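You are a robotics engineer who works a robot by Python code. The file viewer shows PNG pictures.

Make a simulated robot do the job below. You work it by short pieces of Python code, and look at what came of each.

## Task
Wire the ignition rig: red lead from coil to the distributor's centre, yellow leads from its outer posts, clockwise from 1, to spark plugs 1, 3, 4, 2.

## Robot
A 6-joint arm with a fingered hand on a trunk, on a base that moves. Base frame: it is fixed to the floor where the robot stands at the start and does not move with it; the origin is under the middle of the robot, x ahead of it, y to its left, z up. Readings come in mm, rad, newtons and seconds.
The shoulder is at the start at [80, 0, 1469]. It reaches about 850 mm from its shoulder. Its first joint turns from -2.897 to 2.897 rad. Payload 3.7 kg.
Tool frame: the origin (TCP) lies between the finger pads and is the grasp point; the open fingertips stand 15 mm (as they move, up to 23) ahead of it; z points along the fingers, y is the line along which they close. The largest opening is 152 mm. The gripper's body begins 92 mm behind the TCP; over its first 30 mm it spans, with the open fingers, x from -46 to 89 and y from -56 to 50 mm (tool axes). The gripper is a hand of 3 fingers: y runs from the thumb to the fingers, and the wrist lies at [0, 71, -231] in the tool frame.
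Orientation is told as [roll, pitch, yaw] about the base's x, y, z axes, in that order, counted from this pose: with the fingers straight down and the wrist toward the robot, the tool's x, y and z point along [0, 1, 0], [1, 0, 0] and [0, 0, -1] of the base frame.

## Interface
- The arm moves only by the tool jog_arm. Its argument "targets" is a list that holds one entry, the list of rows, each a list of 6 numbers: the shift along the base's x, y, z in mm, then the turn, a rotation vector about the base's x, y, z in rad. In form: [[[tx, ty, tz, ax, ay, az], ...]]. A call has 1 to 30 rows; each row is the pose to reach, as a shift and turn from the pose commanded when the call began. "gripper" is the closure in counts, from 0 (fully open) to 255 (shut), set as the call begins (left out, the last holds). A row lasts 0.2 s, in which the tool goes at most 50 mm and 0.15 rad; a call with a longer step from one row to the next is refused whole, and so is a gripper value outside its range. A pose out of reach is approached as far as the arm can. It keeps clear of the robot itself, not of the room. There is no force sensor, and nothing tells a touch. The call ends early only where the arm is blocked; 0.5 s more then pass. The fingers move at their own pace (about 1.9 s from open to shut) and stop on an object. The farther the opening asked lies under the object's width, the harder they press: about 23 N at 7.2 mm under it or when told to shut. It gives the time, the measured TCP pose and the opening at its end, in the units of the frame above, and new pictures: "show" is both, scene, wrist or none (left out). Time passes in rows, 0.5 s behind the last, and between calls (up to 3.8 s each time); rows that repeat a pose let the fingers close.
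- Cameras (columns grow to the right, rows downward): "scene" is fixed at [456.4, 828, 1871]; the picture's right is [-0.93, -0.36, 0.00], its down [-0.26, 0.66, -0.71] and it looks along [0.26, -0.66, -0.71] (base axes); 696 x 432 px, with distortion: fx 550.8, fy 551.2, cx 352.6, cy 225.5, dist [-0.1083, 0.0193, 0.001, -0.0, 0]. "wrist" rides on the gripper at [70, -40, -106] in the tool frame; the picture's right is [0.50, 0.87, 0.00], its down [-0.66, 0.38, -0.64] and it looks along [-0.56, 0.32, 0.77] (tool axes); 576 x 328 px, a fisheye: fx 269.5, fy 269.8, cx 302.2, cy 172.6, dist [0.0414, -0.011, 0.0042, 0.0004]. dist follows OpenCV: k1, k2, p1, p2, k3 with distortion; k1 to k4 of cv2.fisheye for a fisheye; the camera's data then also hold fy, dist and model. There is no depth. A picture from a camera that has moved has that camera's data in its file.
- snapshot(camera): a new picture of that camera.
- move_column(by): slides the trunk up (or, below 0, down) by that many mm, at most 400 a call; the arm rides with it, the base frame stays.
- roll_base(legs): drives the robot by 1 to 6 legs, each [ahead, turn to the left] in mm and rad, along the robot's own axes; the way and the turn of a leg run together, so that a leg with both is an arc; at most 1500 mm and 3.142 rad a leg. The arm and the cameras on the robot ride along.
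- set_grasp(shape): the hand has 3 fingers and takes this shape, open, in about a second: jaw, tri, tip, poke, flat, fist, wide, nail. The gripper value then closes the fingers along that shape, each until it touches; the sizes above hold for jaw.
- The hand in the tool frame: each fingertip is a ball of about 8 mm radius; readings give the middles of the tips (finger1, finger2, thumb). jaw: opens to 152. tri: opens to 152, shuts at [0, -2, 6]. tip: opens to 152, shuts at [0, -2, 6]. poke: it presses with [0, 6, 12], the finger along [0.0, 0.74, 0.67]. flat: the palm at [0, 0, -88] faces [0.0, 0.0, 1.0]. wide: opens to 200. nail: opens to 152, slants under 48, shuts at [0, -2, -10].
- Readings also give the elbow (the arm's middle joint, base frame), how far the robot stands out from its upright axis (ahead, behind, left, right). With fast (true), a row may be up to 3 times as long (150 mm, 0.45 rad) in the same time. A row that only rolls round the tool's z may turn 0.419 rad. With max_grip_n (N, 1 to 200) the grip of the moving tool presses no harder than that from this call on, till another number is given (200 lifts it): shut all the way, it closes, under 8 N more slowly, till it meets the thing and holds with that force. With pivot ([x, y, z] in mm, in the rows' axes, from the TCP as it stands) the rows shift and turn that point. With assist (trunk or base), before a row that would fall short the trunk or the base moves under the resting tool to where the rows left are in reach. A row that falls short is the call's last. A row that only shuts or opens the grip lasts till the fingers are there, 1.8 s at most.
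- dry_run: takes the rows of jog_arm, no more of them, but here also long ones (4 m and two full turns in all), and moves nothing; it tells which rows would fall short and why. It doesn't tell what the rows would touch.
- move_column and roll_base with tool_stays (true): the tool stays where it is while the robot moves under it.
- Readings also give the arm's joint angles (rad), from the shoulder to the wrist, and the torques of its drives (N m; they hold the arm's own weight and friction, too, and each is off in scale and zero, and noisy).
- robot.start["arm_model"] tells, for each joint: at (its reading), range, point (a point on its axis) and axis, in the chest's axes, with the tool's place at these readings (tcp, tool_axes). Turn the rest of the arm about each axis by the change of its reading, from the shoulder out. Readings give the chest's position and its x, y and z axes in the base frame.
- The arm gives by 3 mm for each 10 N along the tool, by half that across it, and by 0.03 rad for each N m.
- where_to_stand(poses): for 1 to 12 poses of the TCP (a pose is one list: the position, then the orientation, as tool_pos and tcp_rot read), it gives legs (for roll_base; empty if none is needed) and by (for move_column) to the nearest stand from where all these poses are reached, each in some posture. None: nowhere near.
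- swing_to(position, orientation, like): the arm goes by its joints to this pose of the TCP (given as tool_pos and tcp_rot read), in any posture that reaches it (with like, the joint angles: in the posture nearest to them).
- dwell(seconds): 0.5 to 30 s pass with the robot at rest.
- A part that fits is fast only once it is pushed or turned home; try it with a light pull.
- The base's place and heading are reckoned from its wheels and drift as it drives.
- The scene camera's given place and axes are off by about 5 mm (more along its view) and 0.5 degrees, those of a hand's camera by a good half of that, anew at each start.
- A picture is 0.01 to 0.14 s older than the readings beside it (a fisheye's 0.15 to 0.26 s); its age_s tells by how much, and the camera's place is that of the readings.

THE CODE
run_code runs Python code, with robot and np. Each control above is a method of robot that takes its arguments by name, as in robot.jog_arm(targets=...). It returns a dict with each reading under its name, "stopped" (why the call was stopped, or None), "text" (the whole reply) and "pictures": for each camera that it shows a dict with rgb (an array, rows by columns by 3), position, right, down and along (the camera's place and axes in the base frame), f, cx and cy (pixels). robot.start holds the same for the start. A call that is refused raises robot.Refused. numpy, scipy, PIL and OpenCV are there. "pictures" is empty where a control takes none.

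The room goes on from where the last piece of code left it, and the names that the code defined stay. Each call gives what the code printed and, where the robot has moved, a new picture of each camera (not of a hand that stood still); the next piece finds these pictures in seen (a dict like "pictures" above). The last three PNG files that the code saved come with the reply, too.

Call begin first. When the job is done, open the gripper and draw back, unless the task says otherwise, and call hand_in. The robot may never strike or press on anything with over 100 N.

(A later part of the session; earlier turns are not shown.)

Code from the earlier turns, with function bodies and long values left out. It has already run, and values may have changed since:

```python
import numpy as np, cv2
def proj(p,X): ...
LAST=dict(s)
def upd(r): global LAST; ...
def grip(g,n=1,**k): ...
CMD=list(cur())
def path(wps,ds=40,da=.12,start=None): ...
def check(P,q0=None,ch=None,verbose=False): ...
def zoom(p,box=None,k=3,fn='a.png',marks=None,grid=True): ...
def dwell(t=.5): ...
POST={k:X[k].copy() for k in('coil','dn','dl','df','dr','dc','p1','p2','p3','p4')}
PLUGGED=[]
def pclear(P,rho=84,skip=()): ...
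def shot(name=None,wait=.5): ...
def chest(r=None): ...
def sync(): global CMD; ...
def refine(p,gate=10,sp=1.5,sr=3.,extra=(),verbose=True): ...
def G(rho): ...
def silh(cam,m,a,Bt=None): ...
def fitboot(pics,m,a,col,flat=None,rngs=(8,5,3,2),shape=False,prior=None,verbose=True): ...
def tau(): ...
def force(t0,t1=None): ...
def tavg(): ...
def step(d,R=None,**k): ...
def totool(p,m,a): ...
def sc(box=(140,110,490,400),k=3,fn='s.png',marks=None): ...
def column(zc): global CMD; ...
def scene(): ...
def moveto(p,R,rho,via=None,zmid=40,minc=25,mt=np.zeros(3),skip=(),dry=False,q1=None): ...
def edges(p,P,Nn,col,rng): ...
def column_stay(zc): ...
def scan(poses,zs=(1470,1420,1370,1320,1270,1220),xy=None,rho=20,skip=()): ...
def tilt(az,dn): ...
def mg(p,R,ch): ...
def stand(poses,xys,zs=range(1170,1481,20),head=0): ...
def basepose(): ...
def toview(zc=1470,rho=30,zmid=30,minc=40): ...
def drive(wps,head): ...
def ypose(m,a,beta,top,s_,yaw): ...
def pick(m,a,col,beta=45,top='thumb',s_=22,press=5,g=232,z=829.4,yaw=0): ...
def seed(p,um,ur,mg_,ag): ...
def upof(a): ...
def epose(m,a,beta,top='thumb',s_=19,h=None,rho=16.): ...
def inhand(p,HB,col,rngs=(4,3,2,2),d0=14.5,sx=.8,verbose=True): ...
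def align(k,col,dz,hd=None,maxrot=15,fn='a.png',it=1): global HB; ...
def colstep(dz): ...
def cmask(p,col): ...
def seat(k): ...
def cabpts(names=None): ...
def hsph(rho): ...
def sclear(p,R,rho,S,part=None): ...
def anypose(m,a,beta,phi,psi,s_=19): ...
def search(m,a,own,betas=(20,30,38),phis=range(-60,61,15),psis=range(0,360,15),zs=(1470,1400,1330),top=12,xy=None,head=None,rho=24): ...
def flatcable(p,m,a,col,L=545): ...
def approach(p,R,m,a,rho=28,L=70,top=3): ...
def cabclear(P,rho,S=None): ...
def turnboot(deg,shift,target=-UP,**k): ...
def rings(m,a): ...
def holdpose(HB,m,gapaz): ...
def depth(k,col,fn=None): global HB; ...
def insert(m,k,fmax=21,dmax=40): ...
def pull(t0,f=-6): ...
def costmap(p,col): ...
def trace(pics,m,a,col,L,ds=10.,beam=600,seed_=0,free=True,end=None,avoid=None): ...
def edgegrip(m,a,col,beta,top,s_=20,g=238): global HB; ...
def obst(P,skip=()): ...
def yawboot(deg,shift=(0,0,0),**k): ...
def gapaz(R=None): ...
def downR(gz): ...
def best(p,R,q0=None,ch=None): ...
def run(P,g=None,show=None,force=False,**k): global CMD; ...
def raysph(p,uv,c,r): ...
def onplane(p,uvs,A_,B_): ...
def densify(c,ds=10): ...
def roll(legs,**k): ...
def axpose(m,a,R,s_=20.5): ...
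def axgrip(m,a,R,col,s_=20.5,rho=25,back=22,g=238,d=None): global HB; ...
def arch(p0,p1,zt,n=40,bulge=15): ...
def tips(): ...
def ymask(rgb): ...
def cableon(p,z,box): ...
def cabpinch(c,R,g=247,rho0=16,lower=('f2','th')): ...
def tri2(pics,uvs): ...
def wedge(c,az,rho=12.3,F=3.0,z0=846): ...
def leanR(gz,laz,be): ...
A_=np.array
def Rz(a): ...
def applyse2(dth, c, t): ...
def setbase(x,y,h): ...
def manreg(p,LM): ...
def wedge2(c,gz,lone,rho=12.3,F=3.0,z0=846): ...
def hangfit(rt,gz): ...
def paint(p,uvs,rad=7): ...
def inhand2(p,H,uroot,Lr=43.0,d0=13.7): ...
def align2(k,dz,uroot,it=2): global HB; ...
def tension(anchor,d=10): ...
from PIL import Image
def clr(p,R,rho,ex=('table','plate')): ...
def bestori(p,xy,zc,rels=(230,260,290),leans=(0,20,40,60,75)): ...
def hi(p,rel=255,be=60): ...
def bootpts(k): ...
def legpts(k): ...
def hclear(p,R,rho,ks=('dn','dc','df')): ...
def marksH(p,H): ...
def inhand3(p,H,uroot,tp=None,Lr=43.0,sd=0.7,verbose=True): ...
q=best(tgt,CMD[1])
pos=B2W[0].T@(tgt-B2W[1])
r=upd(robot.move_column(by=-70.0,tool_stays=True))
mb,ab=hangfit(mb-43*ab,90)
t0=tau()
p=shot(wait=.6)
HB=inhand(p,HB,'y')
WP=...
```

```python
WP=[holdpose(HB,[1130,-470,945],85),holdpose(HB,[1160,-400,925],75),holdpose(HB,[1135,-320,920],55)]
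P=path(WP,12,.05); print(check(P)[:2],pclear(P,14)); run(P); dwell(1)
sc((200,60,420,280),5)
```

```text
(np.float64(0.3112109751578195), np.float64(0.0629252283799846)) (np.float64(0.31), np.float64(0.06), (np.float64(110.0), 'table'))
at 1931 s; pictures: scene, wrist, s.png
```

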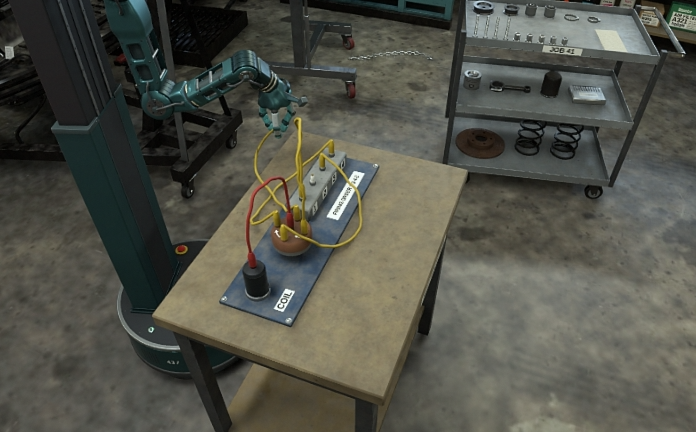

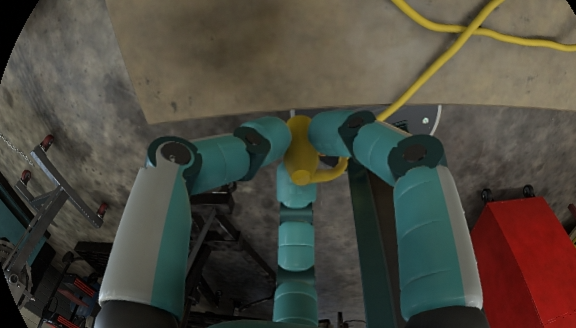

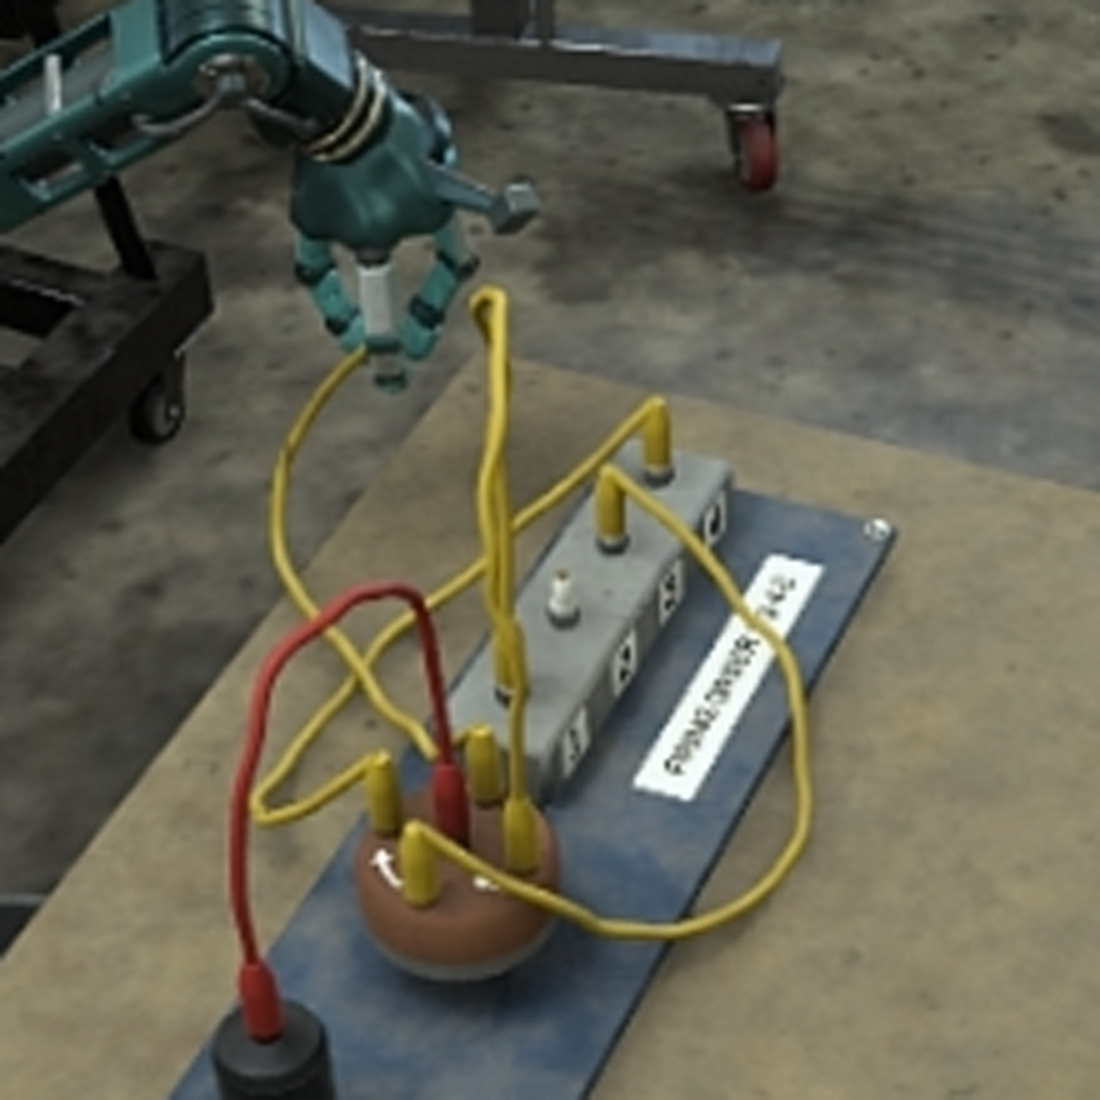

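```python
WP=[holdpose(HB,[1070,-265,935],48),holdpose(HB,[1020,-230,938],46),holdpose(HB,POST['p2']+[0,0,26],46)]
P=path(WP,10,.05); print(check(P)[:2],pclear(P,14),cabclear(P,14,cabpts(['A']))); run(P); dwell(1); sync()
p=refine(shot(wait=.7)); zoom(p,box=(260,95,340,195),k=7); H1=inhand(p,HB,'y'); print(LAST['fingertips'])
sc((200,60,420,280),5)
```

```text
(np.float64(0.32516984155043327), np.float64(0.03859413190095706)) (np.float64(0.33), np.float64(0.04), (np.float64(36.5), 'p2')) [142. 132. 123. 114. 105.  97.  88.  80.  72.  67.  62.  57.  49.  41.  32.  24.  17.  10.   6.   4.   7.]
refine n 45 d [ 0.79 -0.12 -0.41 -2.37  1.72  1.24] res 0.22 tcp shift [ 0.64 -0.27 -0.48]
inhand m [ 1.12  0.85 25.06] a [-0.02 -0.03  1.  ] beta 2.3 s [19.77 19.26 18.81] d [14.74 14.18 13.24] n 17 world [ 978.66 -215.52  934.49] [-0.01 -0.07 -1.  ]
[[14.9, 7.7, 5.8], [-11.9, 6.1, 5.7], [0.5, -11.7, 5.8]]
at 1940 s; pictures: scene, wrist, a.png, s.png
```

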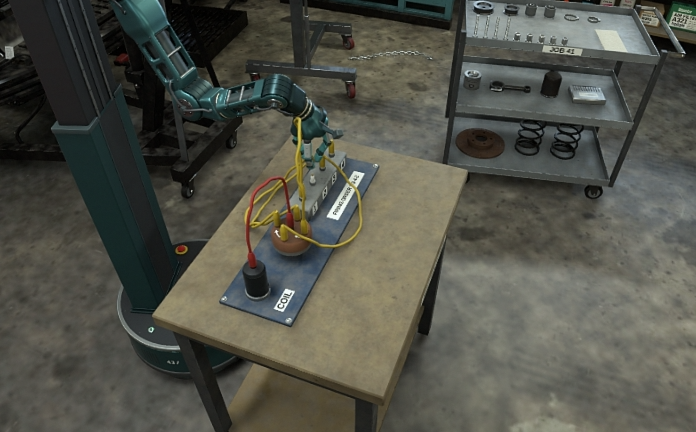

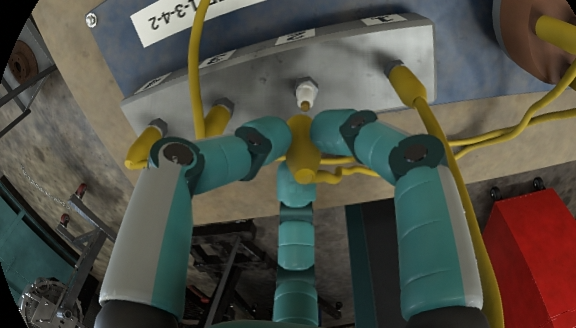

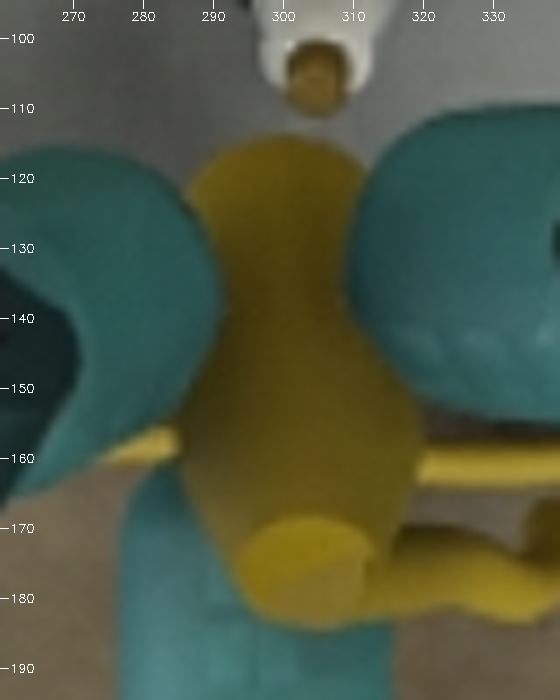

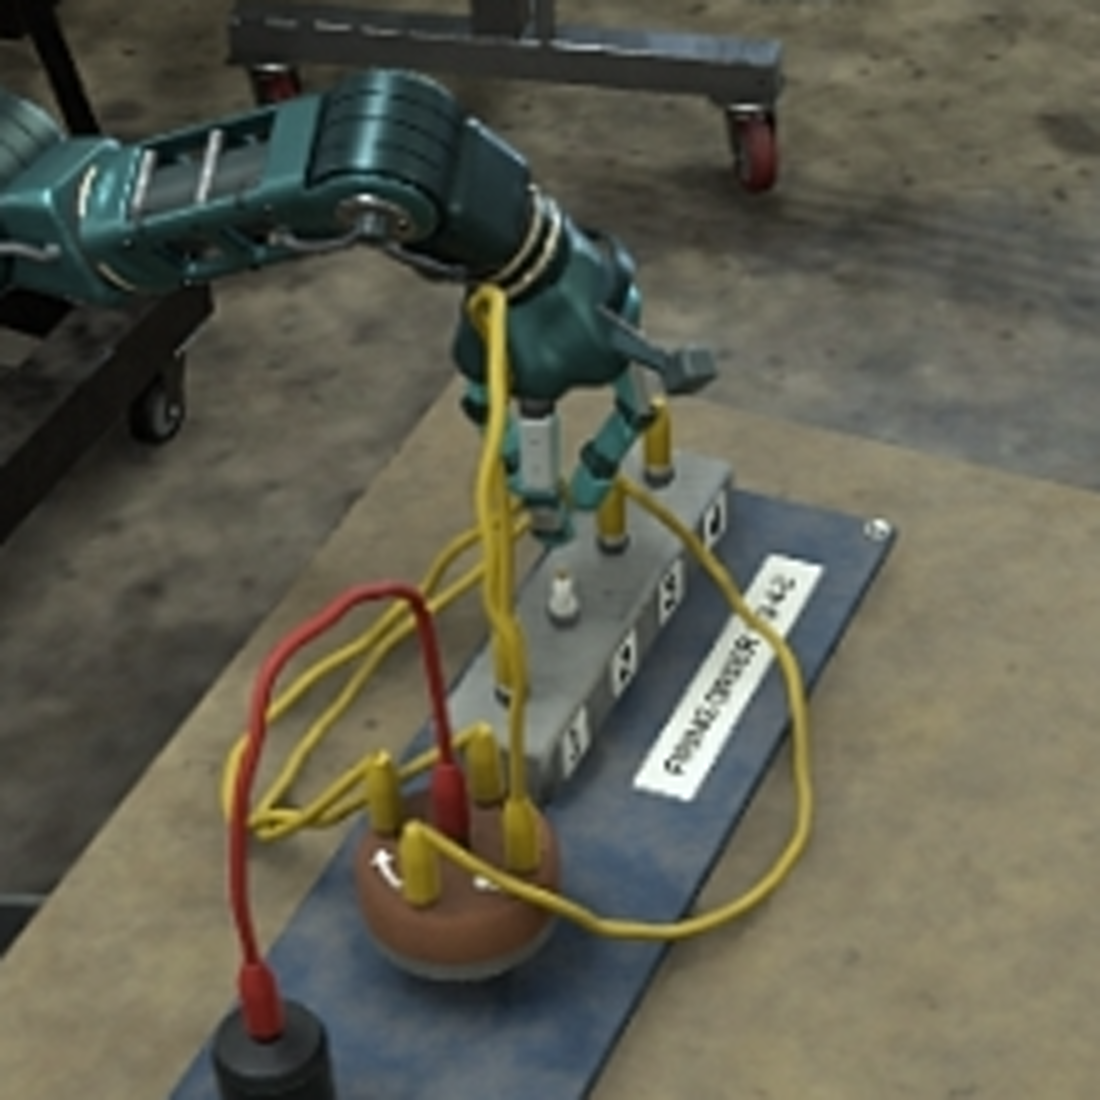

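```python
HB=H1
r=align('p2','y',10,it=2); m=r[1]
H2=inhand2(r[0],HB,np.array([303.5,176.0]))
zoom(r[0],box=(260,95,340,195),k=7,fn='b.png',marks=marksH(r[0],HB))
```

```text
refine n 41 d [ 0.29 -0.27 -0.78 -2.73 -0.12  1.07] res 0.23 tcp shift [ 0.33 -0.48 -0.71]
inhand m [ 0.78  0.97 26.08] a [-0.02 -0.05  1.  ] beta 2.9 s [20.7  19.78 19.64] d [15.32 14.59 13.64] n 19 world [ 978.74 -215.92  933.25] [-0.02 -0.08 -1.  ]
 mouth err [-0.04 -1.63 25.7 ] tilt 5.0
refine n 40 d [-0.55 -0.76 -0.58 -0.06 -1.1  -0.57] res 0.22 tcp shift [-0.44 -0.81 -0.5 ]
inhand m [ 0.51  0.93 25.78] a [-0.03 -0.07  1.  ] beta 4.2 s [20.69 19.46 19.07] d [15.23 14.39 13.96] n 18 world [ 978.45 -214.51  916.76] [-0.01 -0.02 -1.  ]
 mouth err [-0.33 -0.22  9.2 ] tilt 1.1
refine n 34 d [ 0.23 -0.61  0.06 -1.44 -0.57 -0.94] res 0.21 tcp shift [ 0.27 -0.84  0.12]
inhand m [ 0.72  0.8  25.6 ] a [-0.02 -0.07  1.  ] beta 4.3 s [20.49 19.36 18.85] d [15.15 14.53 13.9 ] n 19 world [ 979.27 -215.02  918.49] [-0.  0. -1.]
 mouth err [ 0.49 -0.72 10.94] tilt 0.2 q [ 0.26  0.35  0.    1.62  0.4  -1.48  2.43]
inhand2 [ 0.32  1.12 26.47] [-0.04 -0.04  1.  ] res [ 0.3 -0.   0.4 -0.1  2.5  1.1 -0.1] world [ 979.8  -215.01  917.64] [ 0.03  0.02 -1.  ]
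at 1945 s; pictures: scene, wrist, a.png, b.png
```

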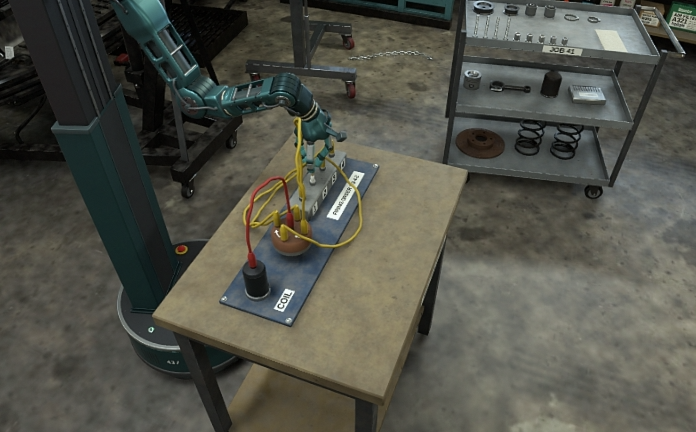

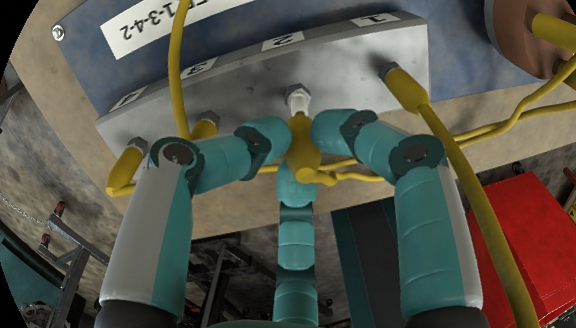

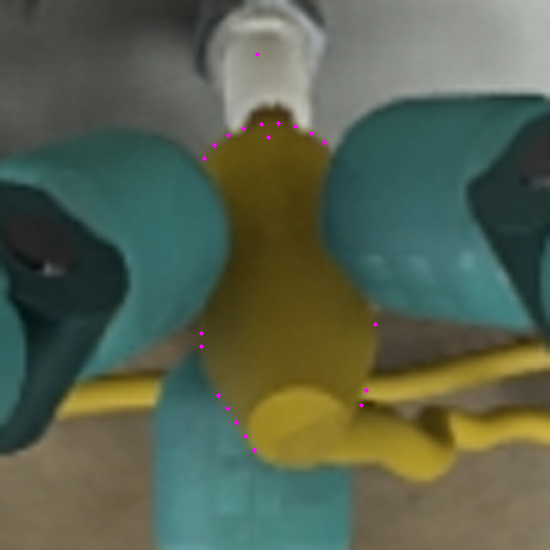

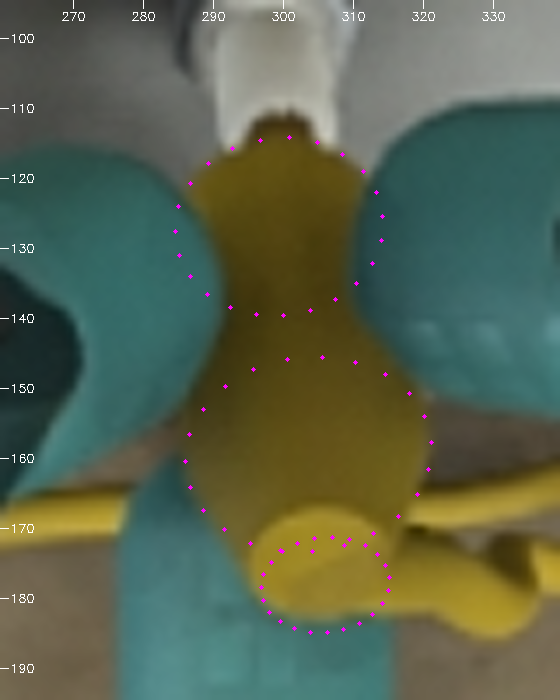

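```python
pp,m,H=align2('p2',10,[305.5,174.9],it=2)
zoom(pp,box=(260,95,340,195),k=8,marks=np.r_[marksH(pp,H),proj(pp,np.array([POST['p2'],POST['p2']-[0,0,23]]))],fn='a.png'); print(LAST['fingertips'])
```

```text
inhand2 [ 0.09  1.22 26.95] [-0.05 -0.05  1.  ] res [ 0.2 -0.   0.3 -0.1  2.   1.2  0.4] world [ 979.97 -215.12  917.02] [ 0.03 -0.01 -1.  ]
 mouth err [ 1.19 -0.82  9.46] tilt 2.0
inhand2 [-0.07  1.3  26.69] [-0.06 -0.04  1.  ] res [ 0.2 -0.   0.3 -0.1  2.   1.2  0.4] world [ 978.53 -213.82  917.66] [ 0.01 -0.   -1.  ]
 mouth err [-0.25  0.48 10.1 ] tilt 0.6
inhand2 [-0.08  1.3  26.67] [-0.06 -0.04  1.  ] res [ 0.2 -0.   0.3 -0.1  2.   1.1  0.4] world [ 978.83 -213.57  917.73] [-0.01  0.   -1.  ]
 mouth err [ 0.05  0.72 10.17] tilt 0.4
[[14.6, 9.3, 6.0], [-12.6, 6.8, 6.3], [0.5, -11.7, 5.8]]
at 1948 s; pictures: scene, wrist, a.png
```

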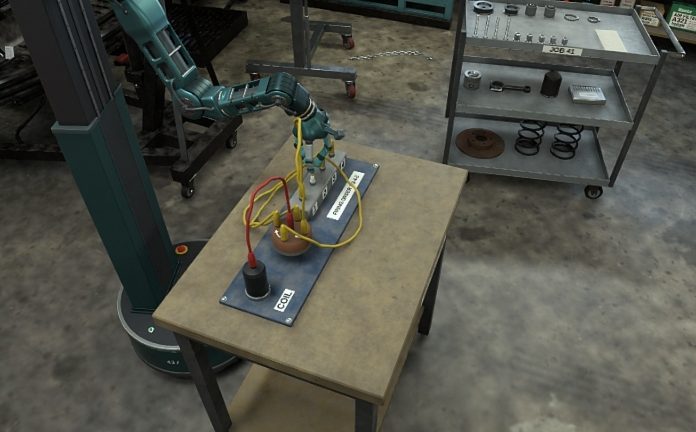

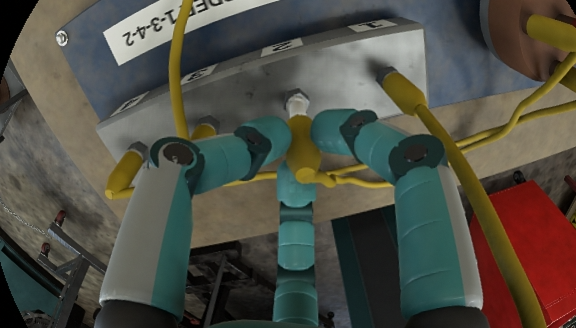

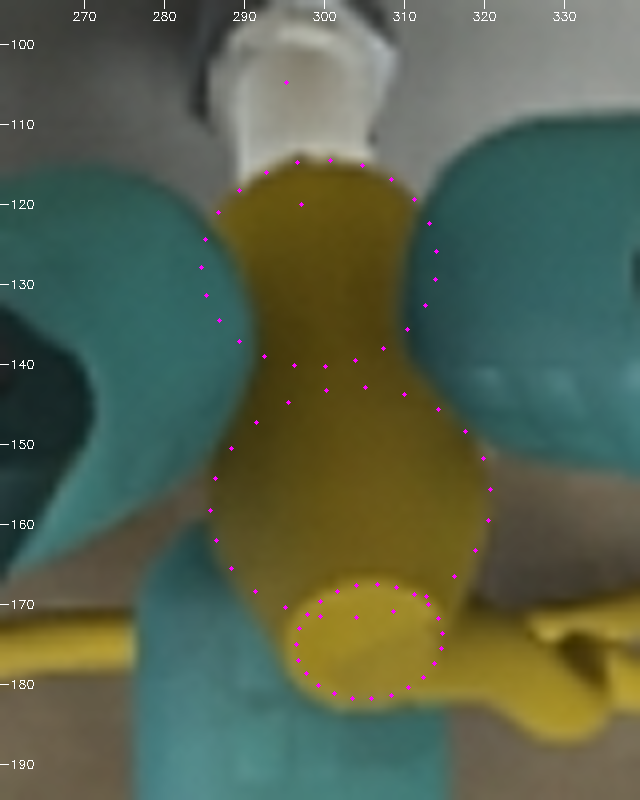

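```python
HB=H
t0=insert(m,'p2',fmax=24,dmax=42)
m=depth('p2','y')
p=refine(shot(),verbose=False); zoom(p,box=(255,90,345,205),k=7,marks=marksH(p,totool(p,seat('p2'),A_([0,0,-1.]))),fn='a.png'); print(LAST['fingertips'])
```

```text
1/0.3:-2(-1,-0) -2/-2.1:-1(-0,-0) -5/-4.6:-1(-0,-0) -8/-7.5:-0(-0,0) -10/-8.5:1(-0,1) -12/-10.3:4(0,1) -14/-11.1:4(-0,0) -16/-14.5:4(0,1) -18/-15.2:4(-0,-0) -20/-16.3:7(0,0) -22/-16.5:7(0,0) -24/-18.8:10(1,0) -26/-19.0:12(1,-1) -28/-19.4:14(1,-0) -30/-20.0:15(1,-0) -32/-22.8:13(1,-1) -34/-23.6:17(2,-0) -36/-25.1:17(2,-0)
inhand m [ 0.09  3.   20.96] a [-0.07 -0.04  1.  ] beta 4.7 s [16.   15.86 16.47] d [14.6  14.18 14.02] n 19 world [ 979.04 -213.71  887.81] [-0.01 -0.   -1.  ]
 DEPTH [  0.26   0.58 -19.75] tilt 0.4
[[14.8, 8.9, 6.2], [-12.6, 6.7, 4.3], [-1.2, -10.1, 3.8]]
at 1960 s; pictures: scene, wrist, a.png
```

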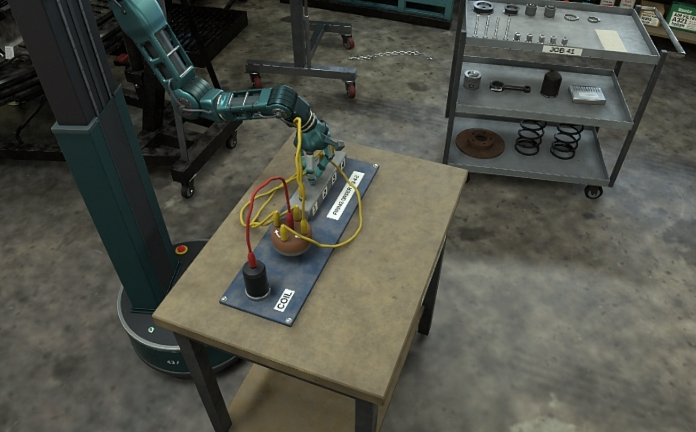

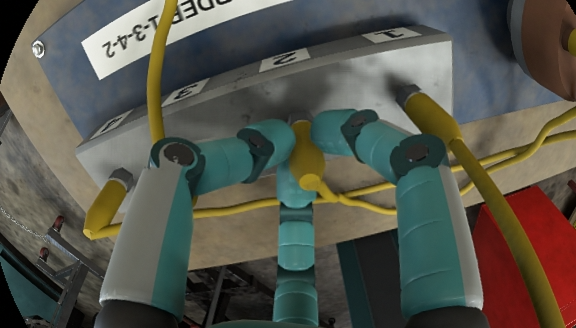

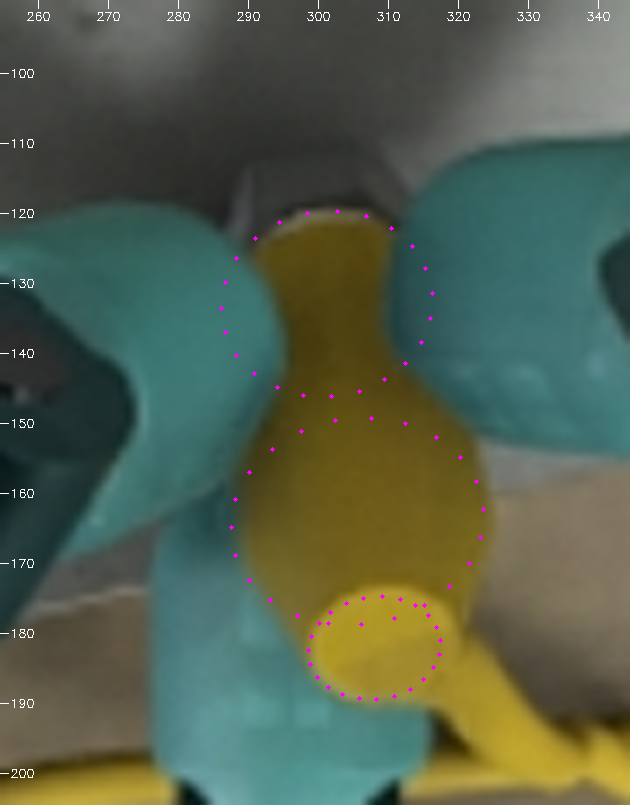

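```python
log=[]; z0=tavg()[2]
for i in range(12):
    F_=force(t0); step([0,0,4 if F_[2]>8 else 2]); F_=force(t0); log.append(f'{tavg()[2]-z0:.1f}:{F_[2]:.0f}({F_[0]:.0f},{F_[1]:.0f})')
    if F_[2]<-7.5: break
print(log); m=depth('p2','y')
p=refine(shot(),verbose=False); zoom(p,box=(255,90,345,205),k=7,marks=marksH(p,totool(p,seat('p2'),A_([0,0,-1.]))),fn='a.png'); print(LAST['fingertips'])
```

```text
['-0.3:9(-1,-0)', '1.4:3(-2,-1)', '2.1:1(-3,-1)', '1.9:1(-3,-1)', '3.1:-1(-2,1)', '4.0:-4(-2,-0)', '5.4:-6(-1,-0)', '8.3:-5(-1,-0)', '9.2:-7(-1,-0)', '12.0:-7(-1,-0)', '14.2:-6(-0,-1)', '16.9:-4(-0,-0)']
inhand m [-2.51  1.42 39.1 ] a [-0.06 -0.06  1.  ] beta 4.7 s [34.03 31.58 32.5 ] d [15.76 14.65 14.23] n 20 world [ 979.48 -213.9   886.8 ] [-0.02 -0.   -1.  ]
 DEPTH [  0.7    0.39 -20.75] tilt 1.2
[[14.4, 8.1, 6.3], [-14.8, 7.5, 7.1], [0.2, -10.8, 5.9]]
at 1968 s; pictures: scene, wrist, a.png
```

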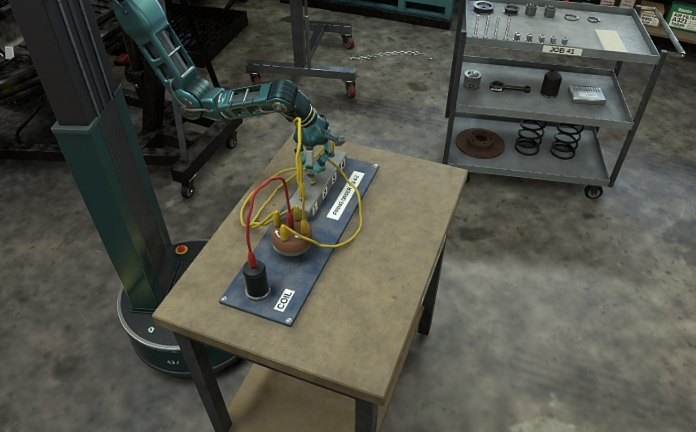

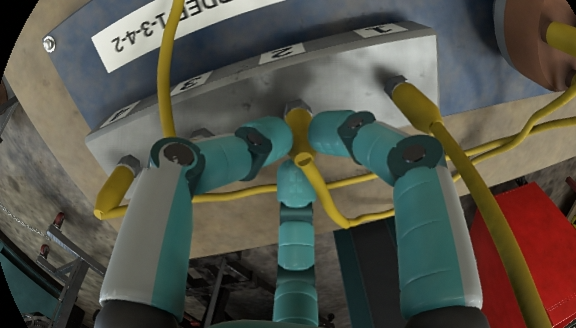

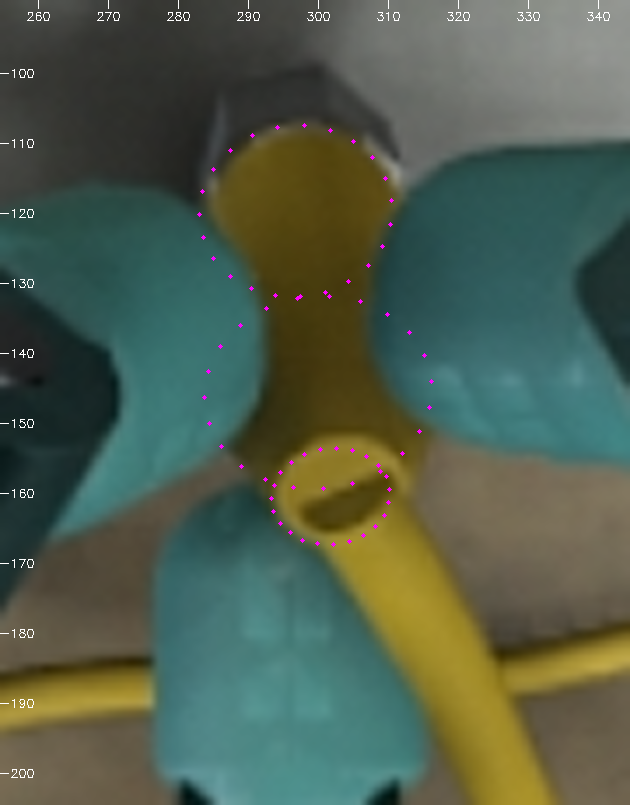

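```python
log=[]; z0=tavg()[2]
for i in range(10):
    step([0,0,-2]); F_=force(t0); log.append(f'{tavg()[2]-z0:.1f}:{F_[2]:.0f}({F_[0]:.0f},{F_[1]:.0f})')
    if F_[2]>21: break
print(log); m=depth('p2','y')
for i in range(5):
    step([0,0,3]); F_=force(t0)
    if F_[2]<4: break
grip(G(26)); PLUGGED.append('p2'); step([0,0,25],ds=6); print(force(t0),CMD[0]); sync()
p=refine(shot(wait=.7)); mm_,aa_=fitboot([p],seat('p2'),A_([0,0,-1.]),'y'); print(mm_-POST['p2'])
sc((200,60,420,280),5)
```

```text
['-0.8:-0(-2,1)', '-0.2:4(-2,1)', '-0.7:6(-2,2)', '-3.0:8(-1,2)', '-2.8:13(2,2)', '-2.7:17(2,3)', '-4.0:17(2,2)', '-4.0:19(3,2)', '-3.8:23(2,1)']
inhand m [-2.25  2.87 34.42] a [-0.07 -0.04  1.  ] beta 4.7 s [30.8  28.   30.17] d [14.57 13.5  12.92] n 17 world [ 979.2  -213.71  887.48] [-0.01  0.   -1.  ]
 DEPTH [  0.42   0.58 -20.07] tilt 0.6
[-0.98 -0.12 -1.12] [ 978.32 -216.36  949.28]
refine n 39 d [ 0.7  -0.26  0.01 -0.64 -0.89 -1.15] res 0.29 tcp shift [ 0.79 -0.41  0.08]
boot [ 979.07 -213.88  888.15] [-0. -0. -1.] az -125.2 n [49] res 0.07 
[  0.29   0.41 -19.41]
at 1981 s; pictures: scene, wrist, s.png
```

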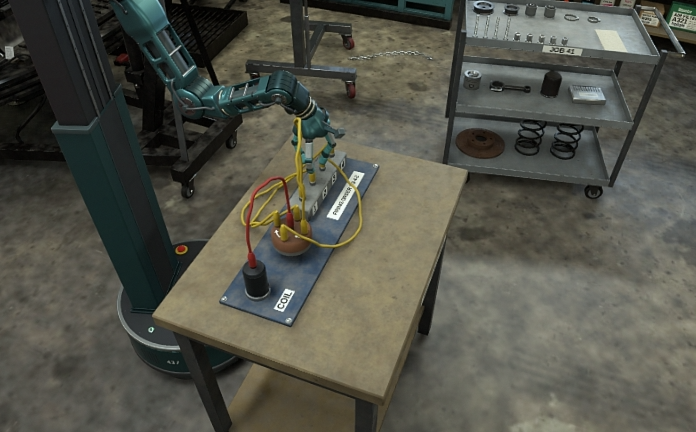

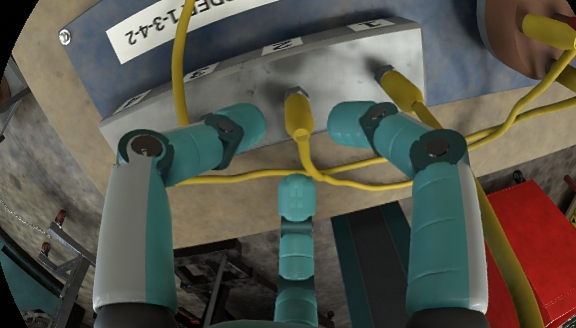

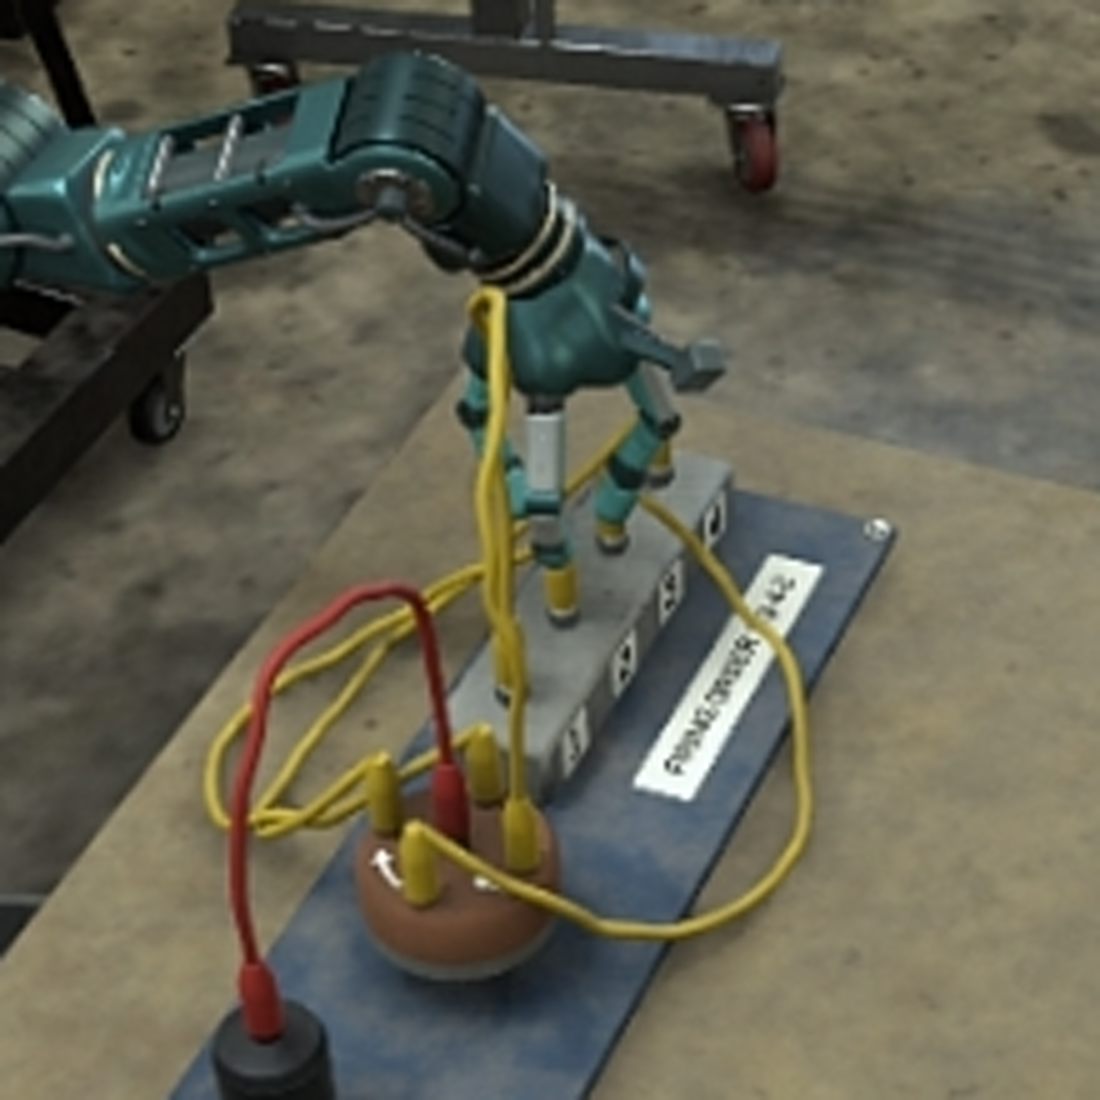

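```python
grip(G(45)); step([0,-12,25],ds=8)
views=[([985,-245,975],55),([960,-270,965],60),([940,-300,965],60),([975,-330,965],60)]
PV=[]
for pos,gz in views:
    P=path([(A_(pos,float),downR(gz))],12,.06); c=pclear(P,45); cc=cabclear(P,45,cabpts(['A','B'])).min(); print(c,cc)
    run(P); sync(); PV.append(refine(shot(wait=.8)))
ims=[Image.fromarray(v['rgb']) for v in PV]; W_=Image.new('RGB',(1152,656))
for i,im in enumerate(ims): W_.paste(im,((i%2)*576,(i//2)*328))
W_.save('w.png')
```

```text
(np.float64(0.42), np.float64(0.06), (np.float64(32.2), 'p2')) 20.0
refine n 24 d [-0.88 -0.42  0.23 -0.93 -1.07 -0.15] res 0.26 tcp shift [-0.77 -0.53  0.32]
(np.float64(0.44), np.float64(0.05), (np.float64(27.7), 'p3')) 32.0
refine n 36 d [-1.65 -0.82 -0.5  -0.62 -4.32  0.26] res 0.29 tcp shift [-1.19 -0.86 -0.16]
(np.float64(0.5), np.float64(0.04), (np.float64(22.0), 'p3')) 26.0
refine n 48 d [-1.17 -1.21 -0.12 -0.4  -2.23  0.84] res 0.29 tcp shift [-0.93 -1.19  0.06]
(np.float64(0.54), np.float64(0.04), (np.float64(27.6), 'p3')) 28.0
refine n 26 d [-0.77 -0.86 -0.34 -0.74 -2.26  0.6 ] res 0.23 tcp shift [-0.53 -0.89 -0.16]
at 1993 s; pictures: scene, wrist, w.png
```

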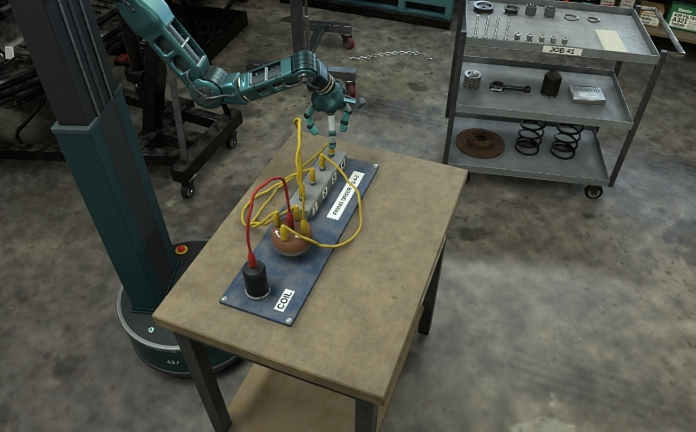

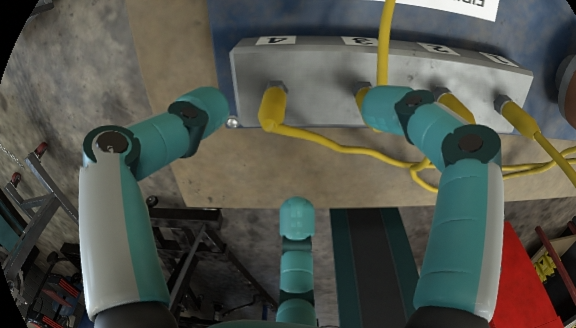

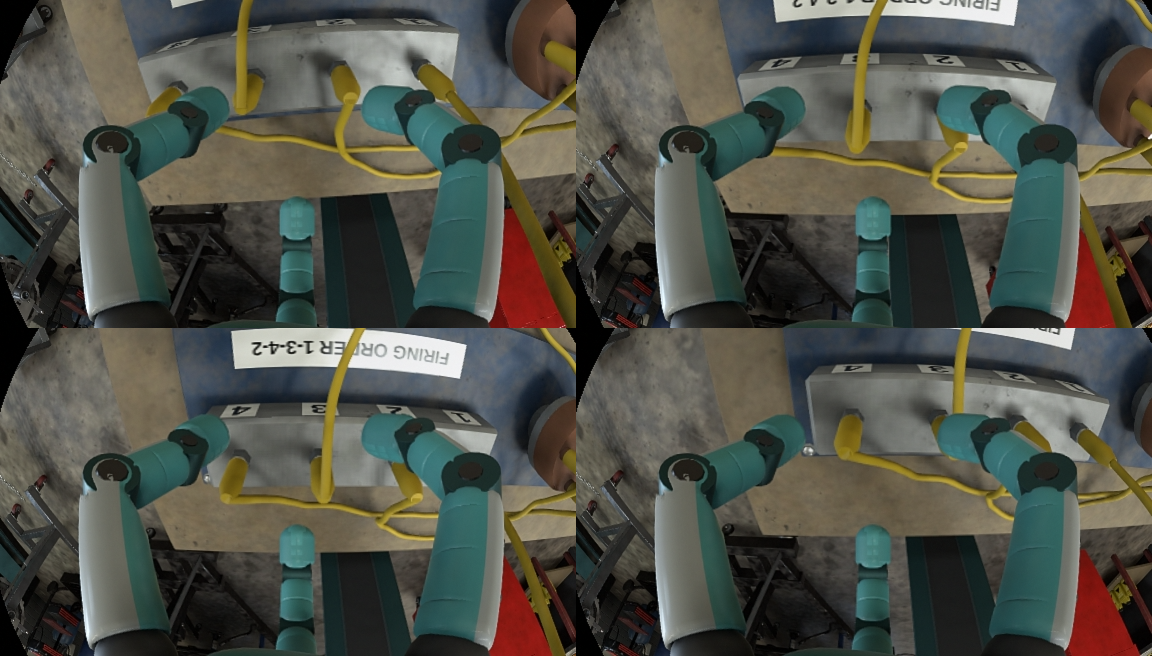

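```python
step([0,0,25],ds=10); grip(0)
for pos,gz in [([915,-295,985],60),([885,-255,985],60)]:
    P=path([(A_(pos,float),downR(gz))],12,.06); c=pclear(P,84); cc=cabclear(P,84,cabpts(['A','B'])).min(); print(c,cc)
    if cc<15: continue
    run(P); sync(); PV.append(refine(shot(wait=.8)))
def bootdepth(pics,k,col='y'):
    pr=lambda m_,a_: np.r_[(m_[:2]-POST[k][:2])/0.4,a_[:2]/0.01]
    m_,a_=fitboot(pics,seat(k),A_([0,0,-1.]),col,rngs=(5,4,3,2),prior=pr,verbose=False)
    n=sum(edges(p_,*silh(p_['position'],m_,a_),col,2)[2].sum() for p_ in pics)
    return np.round(m_-POST[k],1),round(float(np.degrees(np.arccos(-a_[2]))),1),int(n)
for k in ('p1','p2','p3','p4'): print(k,bootdepth(PV,k),bootdepth(PV[-2:],k))
p=PV[-1]; mk=np.concatenate([marksH(p,totool(p,seat(k),A_([0,0,-1.])))[::2] for k in ('p1','p2','p3','p4')])
zoom(p,box=(170,120,430,250),k=5,fn='a.png',grid=False); zoom(p,box=(170,120,430,250),k=5,fn='b.png',marks=mk,grid=False)
```

```text
(np.float64(0.47), np.float64(0.06), (np.float64(43.8), 'p3')) 48.0
refine n 67 d [-0.25 -1.49 -0.56  0.07 -1.5   1.12] res 0.18 tcp shift [-0.08 -1.4  -0.44]
(np.float64(0.54), np.float64(0.04), (np.float64(42.4), 'p3')) 38.0
refine n 91 d [-0.89 -0.53 -0.14 -1.19 -2.4  -0.4 ] res 0.28 tcp shift [-0.63 -0.69  0.05]
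p1 (array([ -0.1,   0.5, -20.1]), 0.4, 176) (array([ -0.1,   0.3, -20.1]), 0.2, 86)
p2 (array([  0.3,   0.3, -20.5]), 0.3, 209) (array([  0.2,   0.1, -20.1]), 0.2, 90)
p3 (array([ -0. ,   0. , -20.4]), 0.8, 247) (array([  0.3,  -0. , -20.4]), 0.7, 87)
p4 (array([ -0.2,  -0.3, -19.4]), 1.1, 213) (array([ -0.2,  -0.5, -19.6]), 2.3, 96)
at 2001 s; pictures: scene, wrist, a.png, b.png
```

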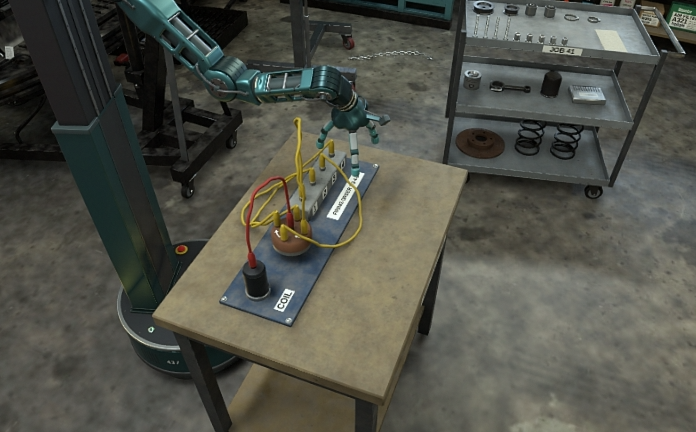

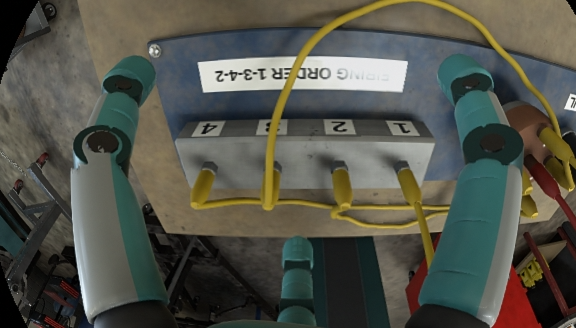

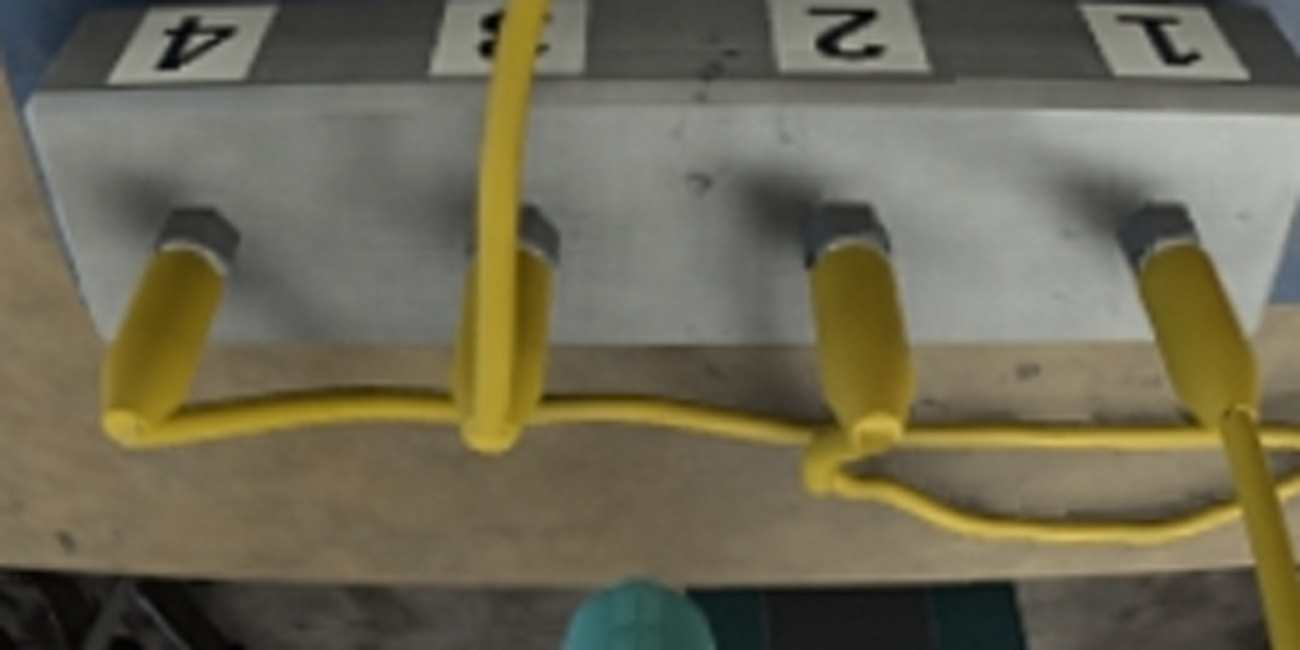

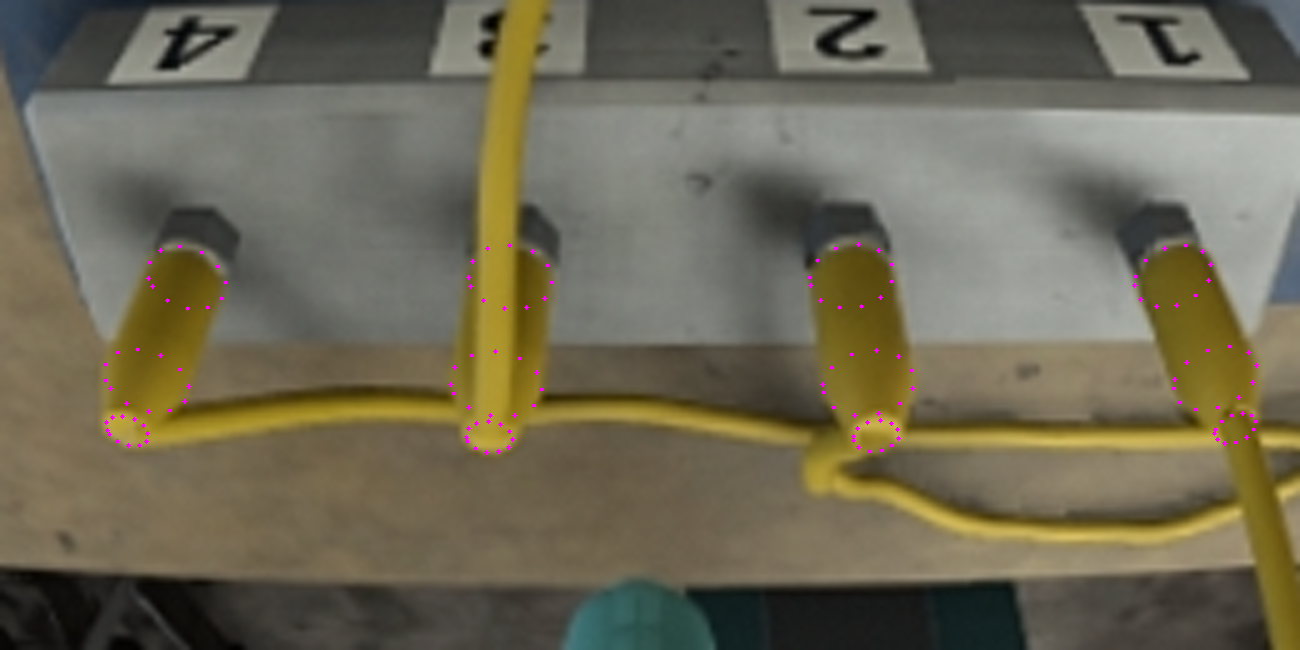

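```python
vs=[(A_([830,-200,1005.]),downR(70)),(A_([812,-105,1010.]),leanR(85,0,8)),(A_([815,-10,1020.]),leanR(75,-10,12)),(A_([835,60,1030.]),leanR(75,-15,15))]
scan(vs,zs=(1420,1380,1340),rho=84)
P=path(vs,15,.06); print(check(P)[:2]); 
try: print(cabclear(P,84,cabpts(['A','B','red'])))
except Exception as e: print(e)
```

```text
1420 ['0.51/0.5/86', '   --   ', '   --   ', '   --   ']
1380 ['0.49/0.7/86', '0.33/0.4/60', '0.46/0.5/41', '0.39/0.6/67']
1340 ['0.39/0.8/86', '0.33/0.6/60', '0.36/0.7/41', '0.29/0.7/67']
(-9, 9)
[32. 28. 27. 25. 27. 32. 30. 29. 30. 35.]
at 2001 s; pictures: none, as the robot has not moved
```

```python
vs=[(A_([878,-230,995.]),downR(85)),(A_([872,-200,990.]),downR(105)),(A_([862,-160,985.]),downR(100))]
scan(vs,zs=(1420,),rho=84)
PD=[]
for v in vs:
    P=path([v],12,.06); c=pclear(P,84); cc=cabclear(P,84,cabpts(['A','B','red'])).min(); q=best(*v); print(c,cc,q[3])
    if c=='unreachable' or cc<8 or q[3]<0.6: continue
    run(P); sync(); PD.append(refine(shot(wait=.8)))
for k,col in (('dn','y'),('dr','y'),('dl','y'),('df','y'),('dc','r'),('coil','r')): 
    try: print(k,bootdepth(PD,k,col))
    except Exception as e: print(k,e)
p=PD[-1]; mk=np.concatenate([marksH(p,totool(p,seat(k),A_([0,0,-1.])))[::2] for k in ('dn','dr','dl','df','dc','coil')]); c=proj(p,POST['dc'])
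bx=(int(c[0]-70),int(c[1]-70),int(c[0]+90),int(c[1]+60))
zoom(p,box=bx,k=7,fn='a.png',grid=False); zoom(p,box=bx,k=7,fn='b.png',marks=mk,grid=False)
```

```text
1420 ['0.36/0.9/56', '0.32/0.4/59', '   --   ']
(np.float64(0.35), np.float64(0.06), (np.float64(45.7), 'p2')) 26.0 0.9091717091266467
refine n 104 d [-1.36 -1.22  0.02  0.22 -1.36 -0.  ] res 0.26 tcp shift [-1.21 -1.2   0.12]
(np.float64(0.29), np.float64(0.16), (np.float64(56.2), 'p1')) 21.0 0.40430260404051643
Traceback (most recent call last):
  File "code332", line 5, in <module>
    P=path([v],12,.06); c=pclear(P,84); cc=cabclear(P,84,cabpts(['A','B','red'])).min(); q=best(*v); print(c,cc,q[3])
                                                                                                                ~^^^
TypeError: 'NoneType' object is not subscriptable
at 2004 s; pictures: scene, wrist
```

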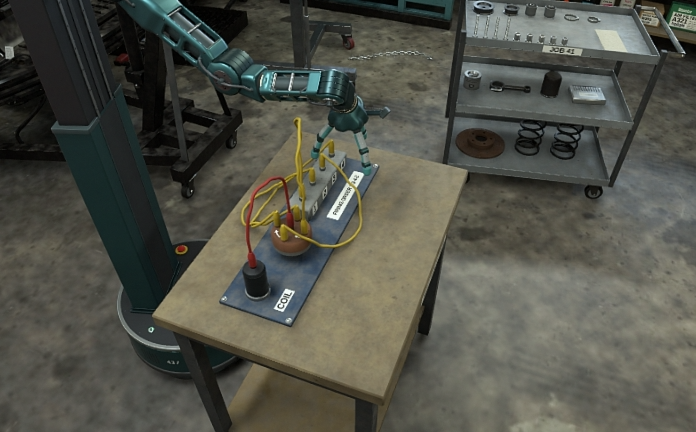

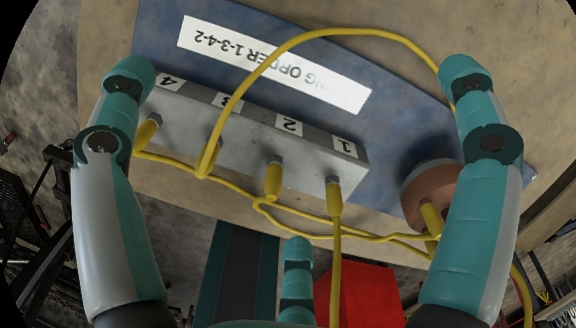

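```python
vs=[(A_([880,-215,985.]),downR(108)),(A_([868,-165,975.]),downR(104))]
scan([tuple(CMD)]+vs,zs=(1420,1390,1360,1330),rho=84)
```

```text
1420 ['0.35/0.9/55', '0.27/0.5/52', '   --   ']
1390 ['0.27/1.0/55', '0.15/0.7/52', '0.30/0.3/51']
1360 ['0.20/1.1/55', '0.06/0.8/52', '0.15/0.6/51']
1330 ['0.14/1.1/55', '   --   ', '0.06/0.7/51']
at 2004 s; pictures: none, as the robot has not moved
```

```python
r=upd(robot.move_column(by=-32.0,tool_stays=True)); dwell(.5); sync(); print(CMD[0],chest()[0])
v=(A_([882,-205,985.]),downR(106)); P=path([v],10,.05); print(pclear(P,84),cabclear(P,84,cabpts(['A','B','red'])).min(),best(*v)); run(P); sync(); PD.append(refine(shot(wait=.8)))
for k,col in (('dn','y'),('dr','y'),('dl','y'),('df','y'),('dc','r'),('coil','r')): 
    try: print(k,bootdepth(PD[-1:],k,col))
    except Exception as e: print(k,e)
p=PD[-1]; mk=np.concatenate([marksH(p,totool(p,seat(k),A_([0,0,-1.])))[::2] for k in ('dn','dr','dl','df','dc','coil')]); c=proj(p,POST['dc'])
bx=(int(c[0]-70),int(c[1]-70),int(c[0]+70),int(c[1]+50))
zoom(p,box=bx,k=8,fn='a.png',grid=False); zoom(p,box=bx,k=8,fn='b.png',marks=mk,grid=False)
```

```text
[ 880.64 -230.32  996.19] [1501.33 -141.92 1392.7 ]
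(np.float64(0.15), np.float64(0.06), (np.float64(49.6), 'p1')) 8.0 [ 0.35  0.96  0.    0.71  0.69 -1.86  1.38]
refine n 60 d [-1.15 -1.76 -0.16  0.5  -0.19  0.95] res 0.22 tcp shift [-1.18 -1.65 -0.12]
dn (array([ -0.6,  -0. , -19.6]), 0.5, 43)
dr (array([ -0.1,  -0.1, -19.9]), 0.0, 47)
dl (array([ -1.3,   0.2, -19.2]), 0.3, 40)
df (array([  0.5,  -0.2, -19.1]), 0.1, 43)
dc (array([ -0. ,   0.1, -20.1]), 0.3, 49)
coil (array([  0. ,   0. , -20.6]), 0.0, 0)
at 2010 s; pictures: scene, wrist, a.png, b.png
```

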